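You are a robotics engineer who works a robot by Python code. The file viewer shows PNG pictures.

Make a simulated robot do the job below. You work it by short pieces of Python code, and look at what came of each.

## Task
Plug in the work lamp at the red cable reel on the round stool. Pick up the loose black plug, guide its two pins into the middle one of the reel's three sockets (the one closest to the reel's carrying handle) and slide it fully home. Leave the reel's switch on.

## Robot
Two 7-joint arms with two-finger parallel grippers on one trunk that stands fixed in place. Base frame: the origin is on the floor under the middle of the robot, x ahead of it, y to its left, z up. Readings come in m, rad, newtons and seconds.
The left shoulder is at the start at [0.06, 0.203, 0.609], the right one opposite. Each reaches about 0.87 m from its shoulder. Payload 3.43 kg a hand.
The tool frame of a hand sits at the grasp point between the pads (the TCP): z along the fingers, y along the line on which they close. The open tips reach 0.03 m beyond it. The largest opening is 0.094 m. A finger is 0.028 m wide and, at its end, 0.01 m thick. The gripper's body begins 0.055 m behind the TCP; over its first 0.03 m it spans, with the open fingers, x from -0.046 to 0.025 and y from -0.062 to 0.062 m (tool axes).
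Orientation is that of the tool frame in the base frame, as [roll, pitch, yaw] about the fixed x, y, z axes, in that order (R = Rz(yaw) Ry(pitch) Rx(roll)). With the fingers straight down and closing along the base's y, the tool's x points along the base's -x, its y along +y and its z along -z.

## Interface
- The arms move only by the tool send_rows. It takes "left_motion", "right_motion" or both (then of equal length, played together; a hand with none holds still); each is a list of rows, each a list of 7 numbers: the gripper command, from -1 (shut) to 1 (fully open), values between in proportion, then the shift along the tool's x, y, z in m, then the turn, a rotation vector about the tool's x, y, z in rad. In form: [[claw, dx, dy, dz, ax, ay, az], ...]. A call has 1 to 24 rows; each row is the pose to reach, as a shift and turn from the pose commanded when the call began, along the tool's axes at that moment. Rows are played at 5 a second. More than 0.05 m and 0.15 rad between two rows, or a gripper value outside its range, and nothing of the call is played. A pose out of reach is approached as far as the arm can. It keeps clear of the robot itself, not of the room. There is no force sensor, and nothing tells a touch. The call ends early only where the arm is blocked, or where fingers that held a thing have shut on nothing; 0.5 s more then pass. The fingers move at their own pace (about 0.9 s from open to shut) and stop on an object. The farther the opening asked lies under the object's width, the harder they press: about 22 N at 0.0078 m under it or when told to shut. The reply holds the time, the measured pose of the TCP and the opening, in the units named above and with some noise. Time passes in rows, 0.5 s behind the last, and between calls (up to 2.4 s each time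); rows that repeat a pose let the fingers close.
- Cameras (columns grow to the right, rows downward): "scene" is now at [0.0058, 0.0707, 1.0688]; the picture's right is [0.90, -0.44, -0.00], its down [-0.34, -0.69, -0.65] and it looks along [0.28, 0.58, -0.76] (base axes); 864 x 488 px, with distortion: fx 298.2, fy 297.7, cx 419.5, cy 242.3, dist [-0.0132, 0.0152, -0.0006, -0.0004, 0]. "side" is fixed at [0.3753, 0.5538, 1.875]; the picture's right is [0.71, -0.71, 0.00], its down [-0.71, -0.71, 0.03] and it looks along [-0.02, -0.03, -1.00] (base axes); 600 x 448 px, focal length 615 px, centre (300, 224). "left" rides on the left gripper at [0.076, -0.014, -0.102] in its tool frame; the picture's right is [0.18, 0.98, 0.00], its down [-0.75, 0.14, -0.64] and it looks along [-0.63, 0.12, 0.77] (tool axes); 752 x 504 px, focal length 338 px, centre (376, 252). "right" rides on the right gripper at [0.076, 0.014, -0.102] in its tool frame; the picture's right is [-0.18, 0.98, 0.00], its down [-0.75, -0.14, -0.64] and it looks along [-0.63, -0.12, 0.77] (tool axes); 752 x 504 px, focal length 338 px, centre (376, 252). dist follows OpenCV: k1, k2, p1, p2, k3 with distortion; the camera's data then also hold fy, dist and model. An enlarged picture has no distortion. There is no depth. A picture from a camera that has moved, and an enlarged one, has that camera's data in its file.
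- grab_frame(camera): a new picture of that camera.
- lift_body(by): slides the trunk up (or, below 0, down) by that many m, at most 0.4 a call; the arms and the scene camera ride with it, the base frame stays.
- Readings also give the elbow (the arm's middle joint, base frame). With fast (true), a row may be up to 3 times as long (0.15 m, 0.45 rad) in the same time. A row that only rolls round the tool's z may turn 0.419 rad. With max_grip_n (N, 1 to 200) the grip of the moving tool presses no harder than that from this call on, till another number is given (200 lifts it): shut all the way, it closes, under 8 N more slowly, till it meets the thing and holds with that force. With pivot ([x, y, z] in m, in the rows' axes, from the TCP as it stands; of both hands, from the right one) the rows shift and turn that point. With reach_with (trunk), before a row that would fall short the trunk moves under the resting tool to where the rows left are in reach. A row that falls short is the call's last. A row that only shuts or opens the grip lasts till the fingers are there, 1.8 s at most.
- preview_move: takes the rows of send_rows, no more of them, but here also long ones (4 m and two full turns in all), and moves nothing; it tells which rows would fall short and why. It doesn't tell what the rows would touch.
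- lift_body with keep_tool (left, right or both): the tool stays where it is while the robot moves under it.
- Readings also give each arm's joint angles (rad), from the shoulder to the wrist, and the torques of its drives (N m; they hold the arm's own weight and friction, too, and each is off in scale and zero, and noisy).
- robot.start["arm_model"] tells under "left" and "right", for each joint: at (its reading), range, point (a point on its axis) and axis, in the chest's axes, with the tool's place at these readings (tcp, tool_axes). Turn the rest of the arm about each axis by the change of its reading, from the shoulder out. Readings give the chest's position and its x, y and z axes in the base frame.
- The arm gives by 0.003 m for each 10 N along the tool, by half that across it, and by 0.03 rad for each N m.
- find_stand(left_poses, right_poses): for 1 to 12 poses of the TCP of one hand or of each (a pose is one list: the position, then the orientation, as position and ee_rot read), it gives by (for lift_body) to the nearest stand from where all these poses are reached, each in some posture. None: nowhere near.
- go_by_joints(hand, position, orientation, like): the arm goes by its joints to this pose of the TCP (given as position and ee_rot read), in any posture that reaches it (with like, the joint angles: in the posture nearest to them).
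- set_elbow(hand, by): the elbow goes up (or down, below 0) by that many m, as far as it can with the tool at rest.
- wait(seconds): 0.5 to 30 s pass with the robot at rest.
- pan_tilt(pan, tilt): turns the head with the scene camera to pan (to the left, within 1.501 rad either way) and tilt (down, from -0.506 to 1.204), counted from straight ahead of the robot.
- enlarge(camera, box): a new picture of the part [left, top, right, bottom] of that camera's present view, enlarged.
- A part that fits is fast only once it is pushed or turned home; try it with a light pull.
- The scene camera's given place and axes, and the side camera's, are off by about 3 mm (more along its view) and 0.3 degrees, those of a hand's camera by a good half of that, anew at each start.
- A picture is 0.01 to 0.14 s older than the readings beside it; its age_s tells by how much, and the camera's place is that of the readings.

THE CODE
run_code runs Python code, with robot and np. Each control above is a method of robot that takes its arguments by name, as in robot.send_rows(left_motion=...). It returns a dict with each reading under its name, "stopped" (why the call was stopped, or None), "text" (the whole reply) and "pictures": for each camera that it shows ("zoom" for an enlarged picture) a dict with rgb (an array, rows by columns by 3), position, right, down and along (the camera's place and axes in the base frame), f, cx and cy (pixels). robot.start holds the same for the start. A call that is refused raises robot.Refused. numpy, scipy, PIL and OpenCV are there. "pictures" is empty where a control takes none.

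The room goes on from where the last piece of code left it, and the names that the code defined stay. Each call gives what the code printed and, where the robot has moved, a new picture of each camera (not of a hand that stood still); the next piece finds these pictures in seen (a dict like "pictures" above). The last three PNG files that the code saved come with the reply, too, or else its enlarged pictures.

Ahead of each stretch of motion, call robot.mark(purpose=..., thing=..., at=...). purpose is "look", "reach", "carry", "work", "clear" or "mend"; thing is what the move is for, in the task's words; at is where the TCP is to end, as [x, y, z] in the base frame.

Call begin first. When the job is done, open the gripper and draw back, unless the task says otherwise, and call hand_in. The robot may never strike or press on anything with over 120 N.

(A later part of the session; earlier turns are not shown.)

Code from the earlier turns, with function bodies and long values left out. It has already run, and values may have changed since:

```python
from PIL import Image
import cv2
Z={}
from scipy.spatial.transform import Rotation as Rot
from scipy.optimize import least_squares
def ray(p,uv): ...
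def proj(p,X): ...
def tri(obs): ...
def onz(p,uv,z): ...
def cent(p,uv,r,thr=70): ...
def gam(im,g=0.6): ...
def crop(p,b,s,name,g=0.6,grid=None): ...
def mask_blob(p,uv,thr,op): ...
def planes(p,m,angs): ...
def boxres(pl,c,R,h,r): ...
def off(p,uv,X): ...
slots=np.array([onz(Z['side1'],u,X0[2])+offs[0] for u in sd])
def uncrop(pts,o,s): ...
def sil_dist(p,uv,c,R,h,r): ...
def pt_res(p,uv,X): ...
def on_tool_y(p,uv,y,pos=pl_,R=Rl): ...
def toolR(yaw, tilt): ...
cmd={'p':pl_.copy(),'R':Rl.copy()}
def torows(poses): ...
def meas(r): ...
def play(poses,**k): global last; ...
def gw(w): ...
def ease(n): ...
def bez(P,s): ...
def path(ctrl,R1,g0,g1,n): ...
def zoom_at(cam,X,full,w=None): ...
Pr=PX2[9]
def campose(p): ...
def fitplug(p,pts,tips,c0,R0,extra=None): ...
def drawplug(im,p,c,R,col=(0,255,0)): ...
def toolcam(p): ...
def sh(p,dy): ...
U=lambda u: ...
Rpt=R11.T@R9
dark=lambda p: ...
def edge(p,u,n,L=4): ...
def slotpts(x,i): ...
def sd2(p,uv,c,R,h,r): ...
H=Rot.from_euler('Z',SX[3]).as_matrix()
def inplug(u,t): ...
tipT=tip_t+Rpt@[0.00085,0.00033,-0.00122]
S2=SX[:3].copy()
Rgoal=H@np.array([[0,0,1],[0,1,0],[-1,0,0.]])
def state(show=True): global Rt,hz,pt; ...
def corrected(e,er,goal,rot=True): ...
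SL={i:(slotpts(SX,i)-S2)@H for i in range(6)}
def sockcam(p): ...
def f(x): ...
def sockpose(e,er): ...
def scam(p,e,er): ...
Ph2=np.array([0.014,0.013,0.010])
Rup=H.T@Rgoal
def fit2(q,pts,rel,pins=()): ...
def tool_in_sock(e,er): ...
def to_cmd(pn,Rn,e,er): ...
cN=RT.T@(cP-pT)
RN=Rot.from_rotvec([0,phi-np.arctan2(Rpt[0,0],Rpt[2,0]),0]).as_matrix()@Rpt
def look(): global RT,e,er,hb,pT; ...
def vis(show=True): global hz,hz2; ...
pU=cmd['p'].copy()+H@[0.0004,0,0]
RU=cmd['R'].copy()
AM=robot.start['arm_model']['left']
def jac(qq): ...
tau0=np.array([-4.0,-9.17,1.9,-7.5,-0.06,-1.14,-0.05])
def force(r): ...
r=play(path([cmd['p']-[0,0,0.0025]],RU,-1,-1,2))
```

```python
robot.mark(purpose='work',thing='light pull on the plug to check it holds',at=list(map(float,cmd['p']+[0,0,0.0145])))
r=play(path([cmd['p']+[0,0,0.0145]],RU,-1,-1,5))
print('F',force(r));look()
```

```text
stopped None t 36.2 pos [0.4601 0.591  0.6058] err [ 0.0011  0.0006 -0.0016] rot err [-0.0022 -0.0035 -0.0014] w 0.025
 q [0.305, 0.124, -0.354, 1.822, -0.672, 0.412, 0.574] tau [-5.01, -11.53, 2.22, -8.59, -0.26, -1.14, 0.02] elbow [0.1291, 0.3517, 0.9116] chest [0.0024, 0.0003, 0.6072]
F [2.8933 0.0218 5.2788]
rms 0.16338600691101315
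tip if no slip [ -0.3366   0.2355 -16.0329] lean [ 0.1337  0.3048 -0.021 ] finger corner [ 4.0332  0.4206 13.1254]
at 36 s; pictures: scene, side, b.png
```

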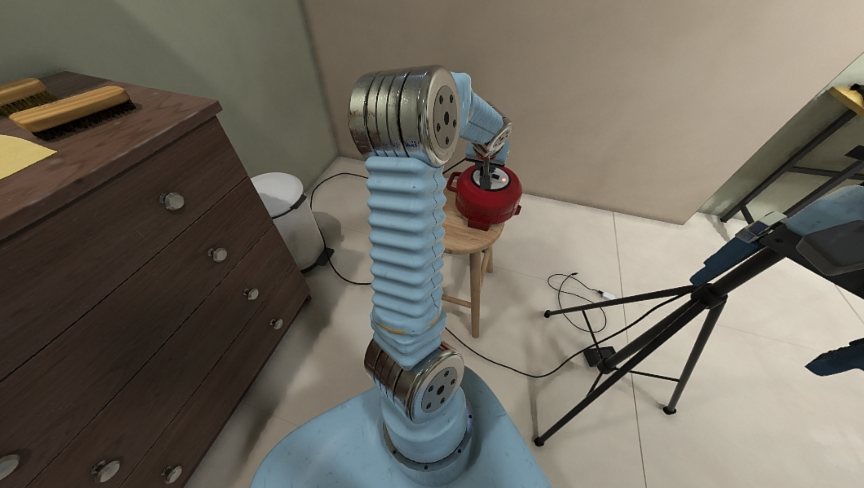

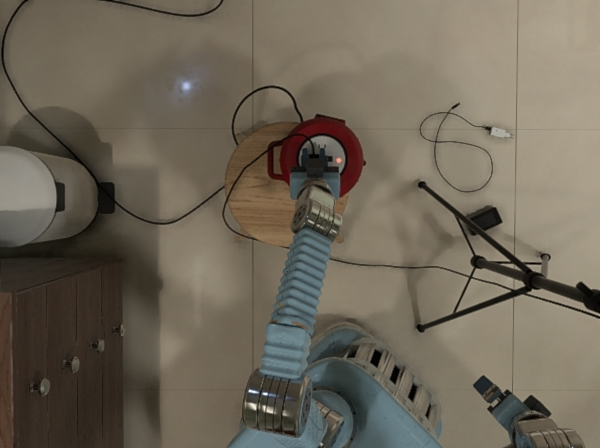

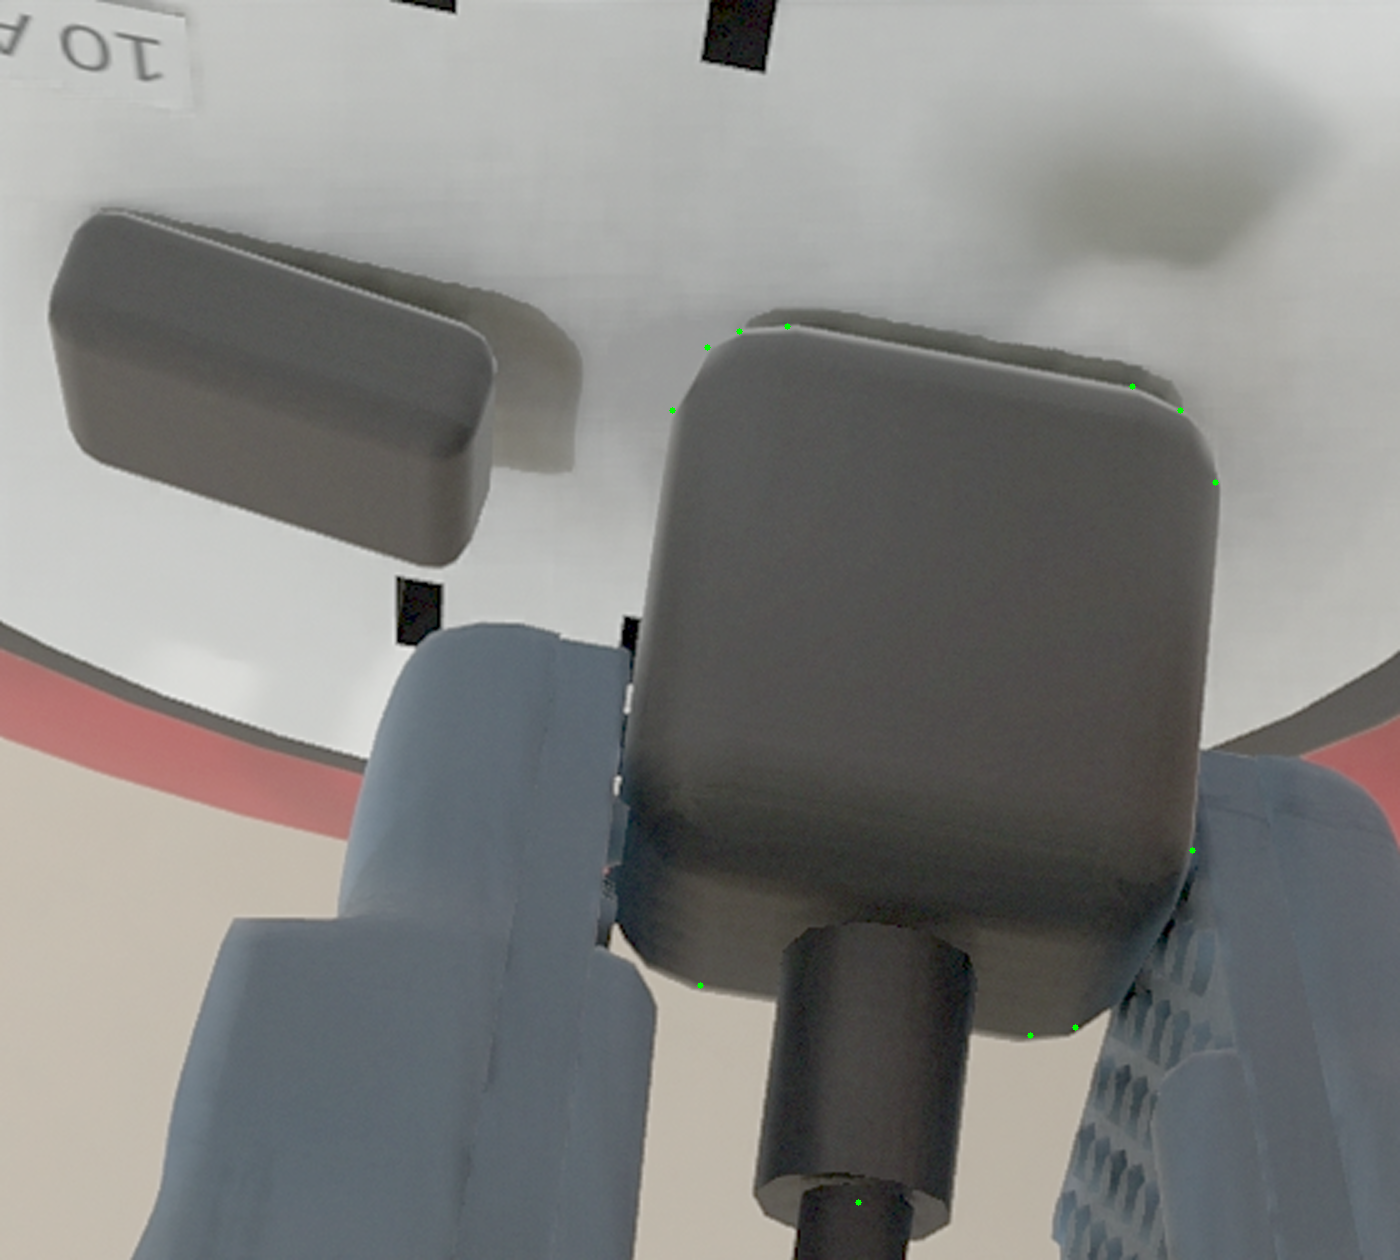

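```python
p0=cmd['p'].copy();pe=p0-0.12*RU[:,2]
robot.mark(purpose='clear',thing='black plug in the middle socket',at=list(map(float,pe)))
g=gw(0.036)
P7=[(g,p0,RU)]+path([pe],RU,g,1,9)
r=play(P7)
Lf=robot.grab_frame(camera='left')['pictures']['left']
Z['f1']=zoom_at('left',S2+[0.005,-0.012,0.012],Lf);crop(Z['f1'],(0,0,752,504),2,'a.png',0.5)
Z['f2']=robot.enlarge(camera='side',box=[265,115,365,190])['pictures']['zoom'];crop(Z['f2'],(0,0,600,448),2,'b.png')
Z['f3']=robot.enlarge(camera='scene',box=[420,140,564,222])['pictures']['zoom'];crop(Z['f3'],(0,0,864,486),1.5,'c.png')
```

```text
stopped None t 38.8 pos [0.4081 0.54   0.7041] err [-0.001   0.0003 -0.    ] rot err [-0.0036 -0.0021 -0.0014] w 0.0922
 q [0.211, -0.169, -0.251, 1.885, -0.737, 0.716, 0.616] tau [-2.71, -5.28, 2.4, -7.45, -0.13, -0.8, -0.06] elbow [0.0368, 0.3227, 0.9302] chest [0.0019, -0.0001, 0.6075]
at 39 s; pictures: scene, left, side, a.png, b.png, c.png
```

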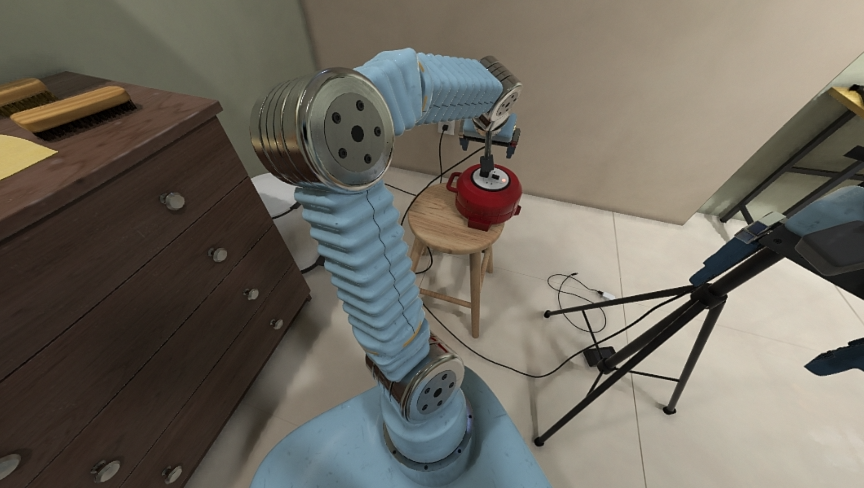

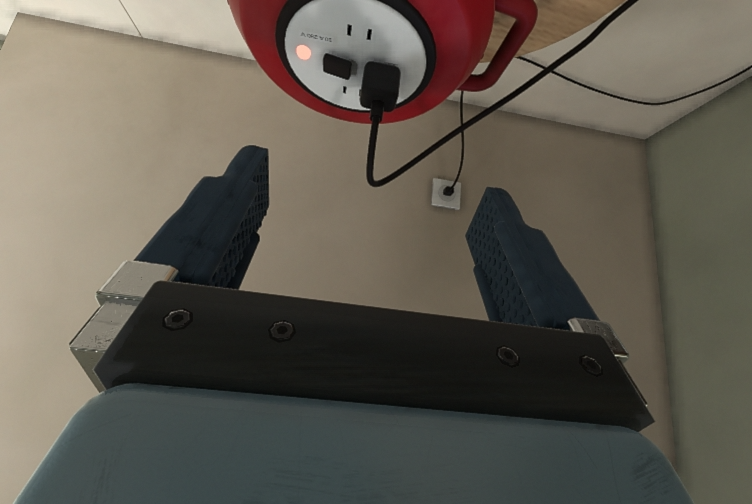

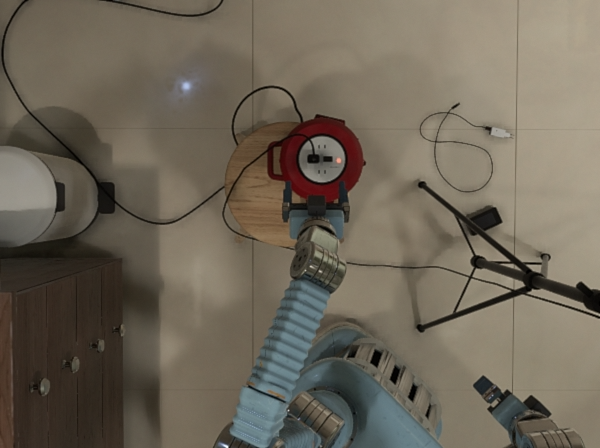

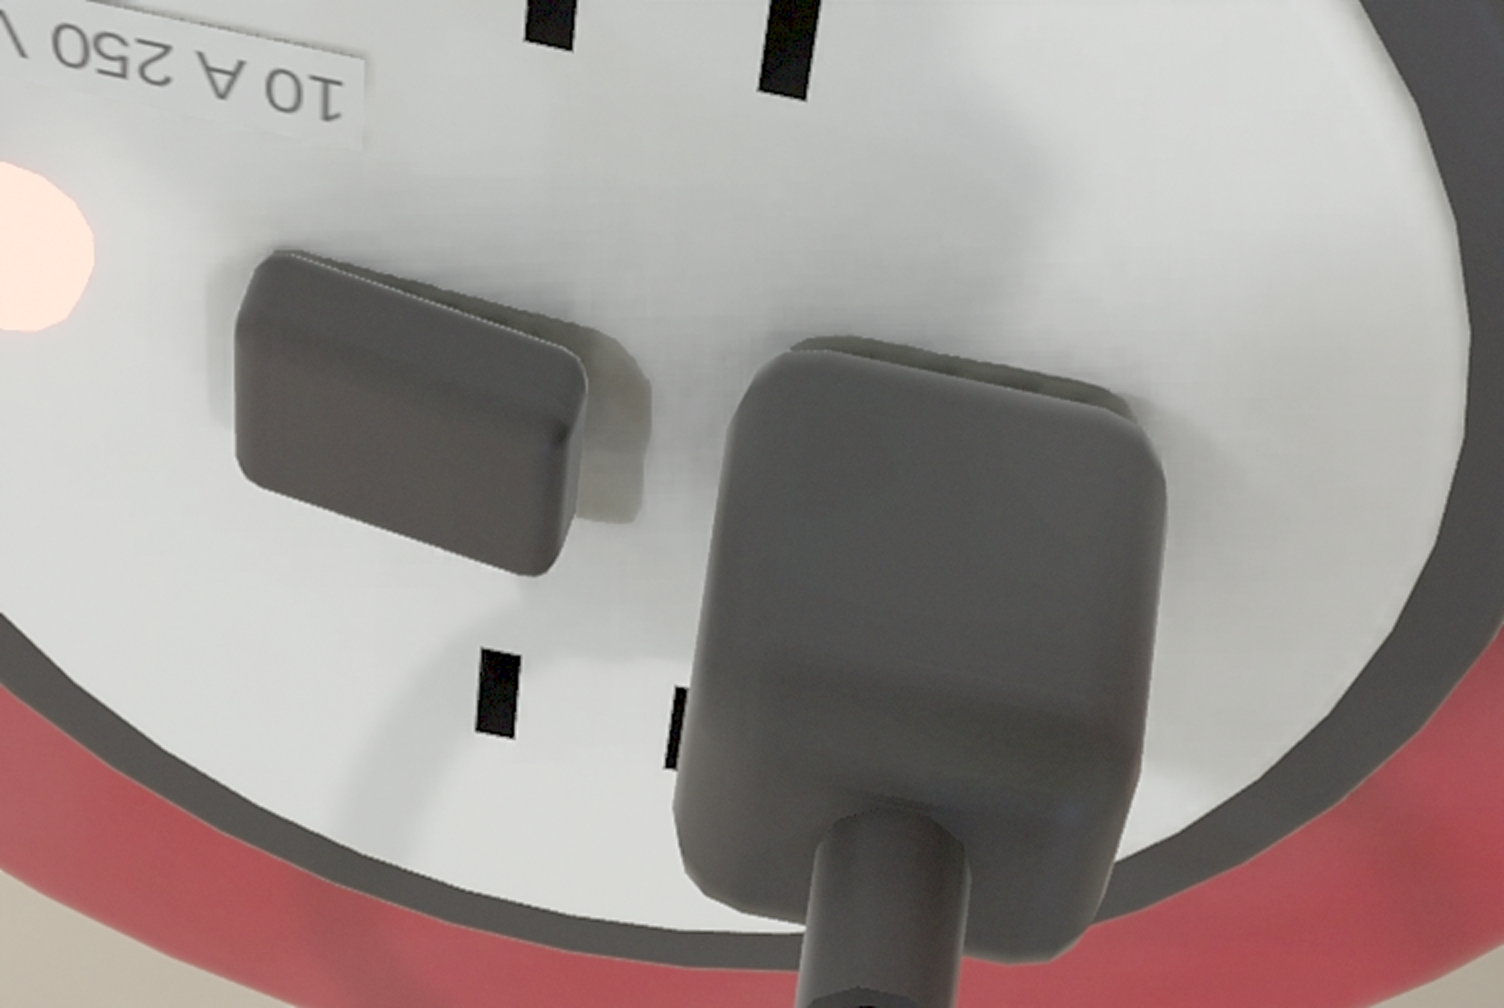

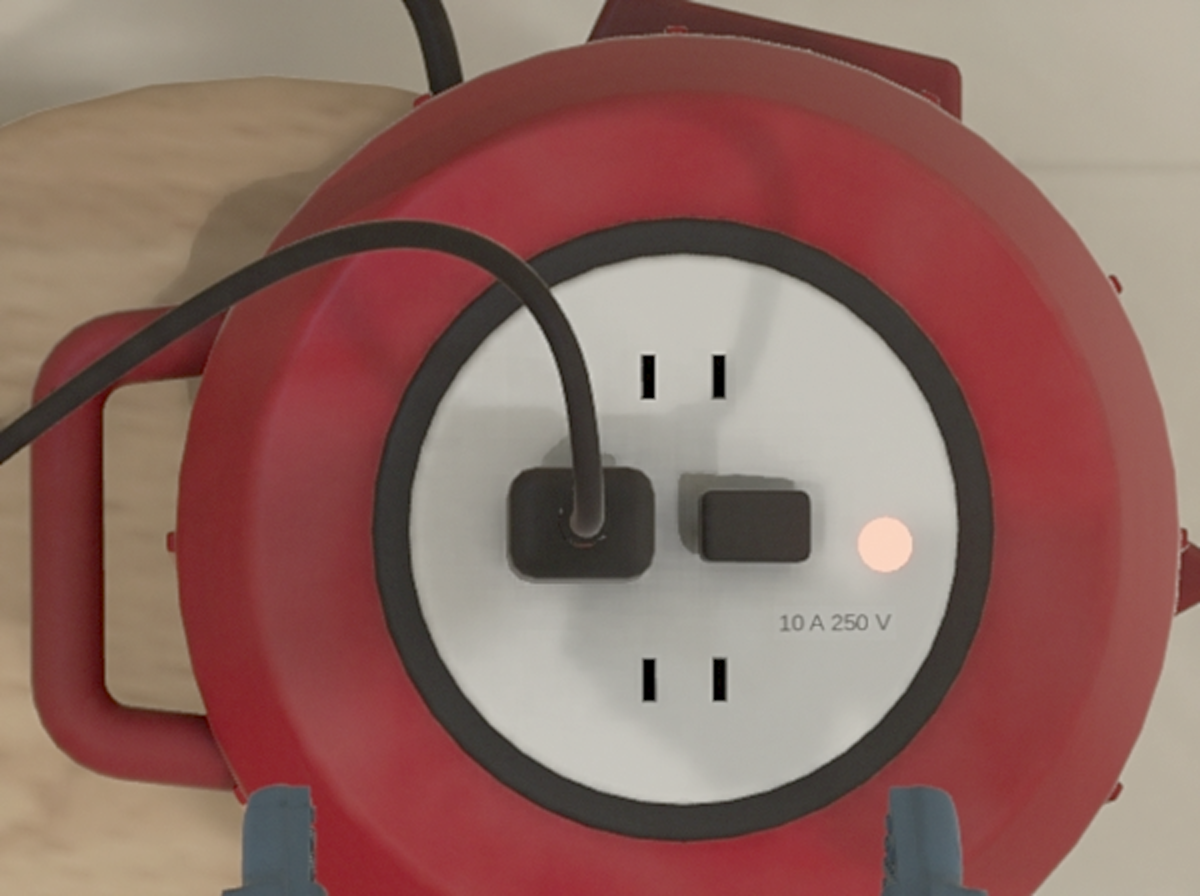

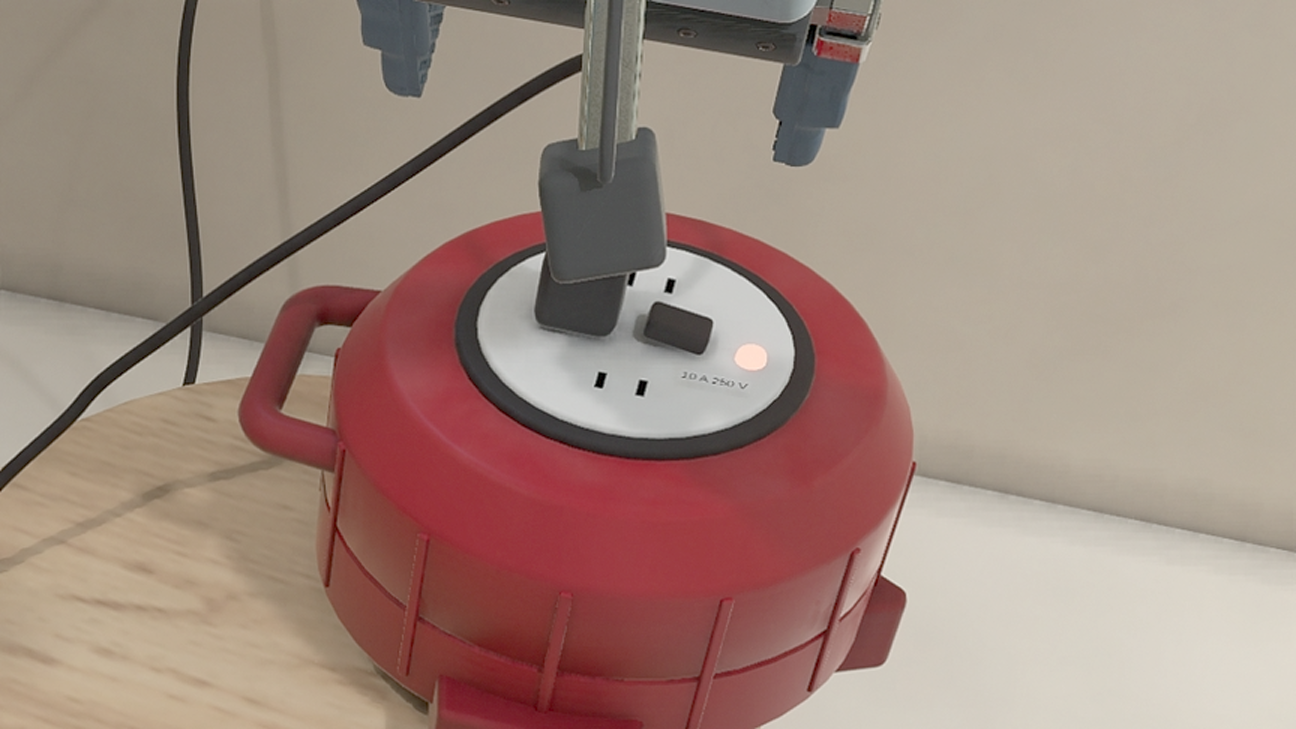

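```python
V=lambda u:uncrop(u,(0,0),2)
q=sockcam(Z['f1'])
ob=[(1,3,(524,41)),(1,2,(574,51)),(0,3,(758,91)),(0,2,(807,101)),(5,0,(480,648)),(5,1,(521,656)),(5,2,(515,739)),(5,3,(475,731)),(4,0,(675,686)),(4,3,(665,768))]
s=least_squares(lambda x:np.concatenate([proj(q,SL[i][k]+x)-V(u) for i,k,u in ob]),[0,0,0],x_scale=.001);print(s.x,np.std(s.fun))
q['position']=q['position']-s.x
fit2(q,V([(728,430),(752,382),(787,352),(826,350),(960,378),(1100,407),(1140,428),(1161,465),(1167,515),(1141,770),(1100,910),(1080,941),(1050,961),(1012,963),(735,908),(702,891),(683,860),(673,808),(700,615)]),V((868,1022)))
o7=V([(275,254),(420,298),(563,347),(583,362),(587,385),(576,510),(555,565),(532,576),(400,532),(255,485),(236,460),(235,330),(252,275)])
s=least_squares(lambda x:np.array([sil_dist(q,u,np.array([-.0007,x[0],x[1]]),Rot.from_euler('X',x[2]).as_matrix(),[.0073,.01017,.0031],.002) for u in o7])*1000,[.0317,.0042,-.2],x_scale=[.001,.001,.05]);print('rocker deg',np.degrees(s.x[2]))
```

```text
[-0.0013  0.0011  0.0006] 0.7167628352895224
rms 0.10957055122254217 centre [ 0.287   0.1309 14.3739] tilt deg [-0.7613  4.8876  0.4989] tip [ -2.2673  -0.2783 -15.5144] mouth [-0.9414 -0.0659  0.    ]
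rocker deg -8.479974988314565
at 39 s; pictures: none, as the robot has not moved
```

```python
Z['f4']=zoom_at('left',S2+[0,0,0.025],Lf)
q4=sockcam(Z['f4']);q4['position']=q['position']
im=gam(Z['f4']['rgb'],0.45).copy()
rng=np.random.default_rng(0);n=rng.normal(size=(4000,3));n/=np.linalg.norm(n,axis=1)[:,None]
c=np.array([0,0,0.014]);pts=c+(np.sign(n)*(Ph2-Pr)+Pr*n)@Rup.T
cv2.polylines(im,[cv2.convexHull(np.round(proj(q4,pts)*16).astype(np.int32))],True,(0,255,0),1,cv2.LINE_AA,4)
a=np.linspace(0,2*np.pi,40);cv2.polylines(im,[np.round(proj(q4,np.stack([.0042*np.cos(a),.0042*np.sin(a),0*a+.0401],1))*16).astype(np.int32)],True,(0,255,0),1,cv2.LINE_AA,4)
Image.fromarray(cv2.resize(im,None,fx=2,fy=2,interpolation=cv2.INTER_CUBIC)).save('a.png')
```

```text
at 39 s; pictures: a.png
```

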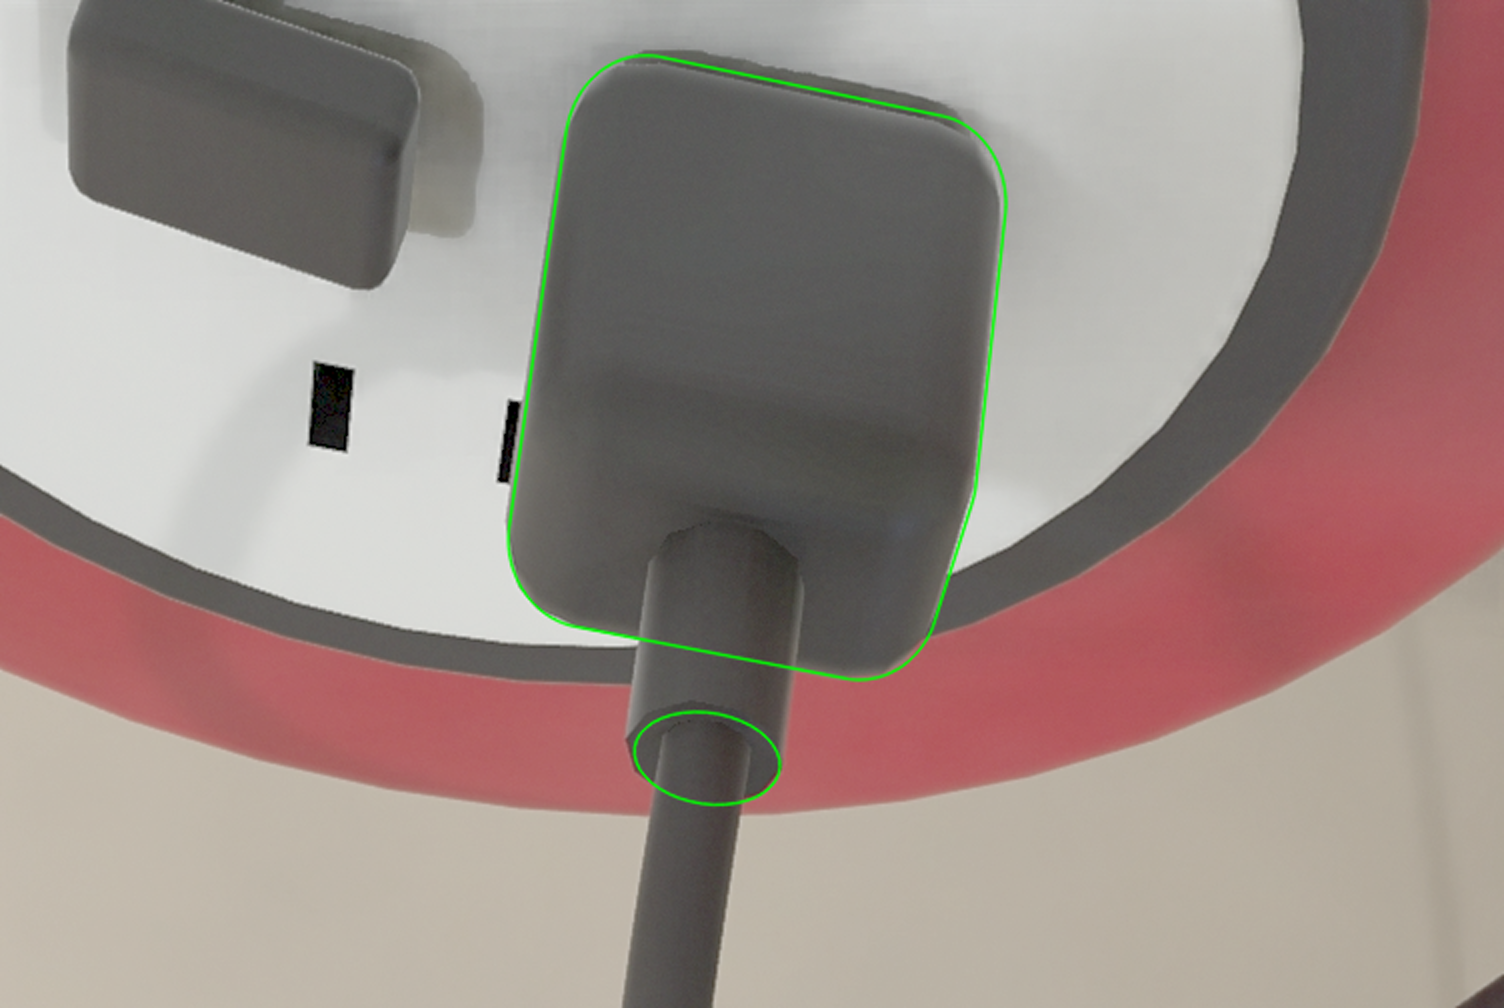

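Request:
hand_in()

```text
Handed in.
```

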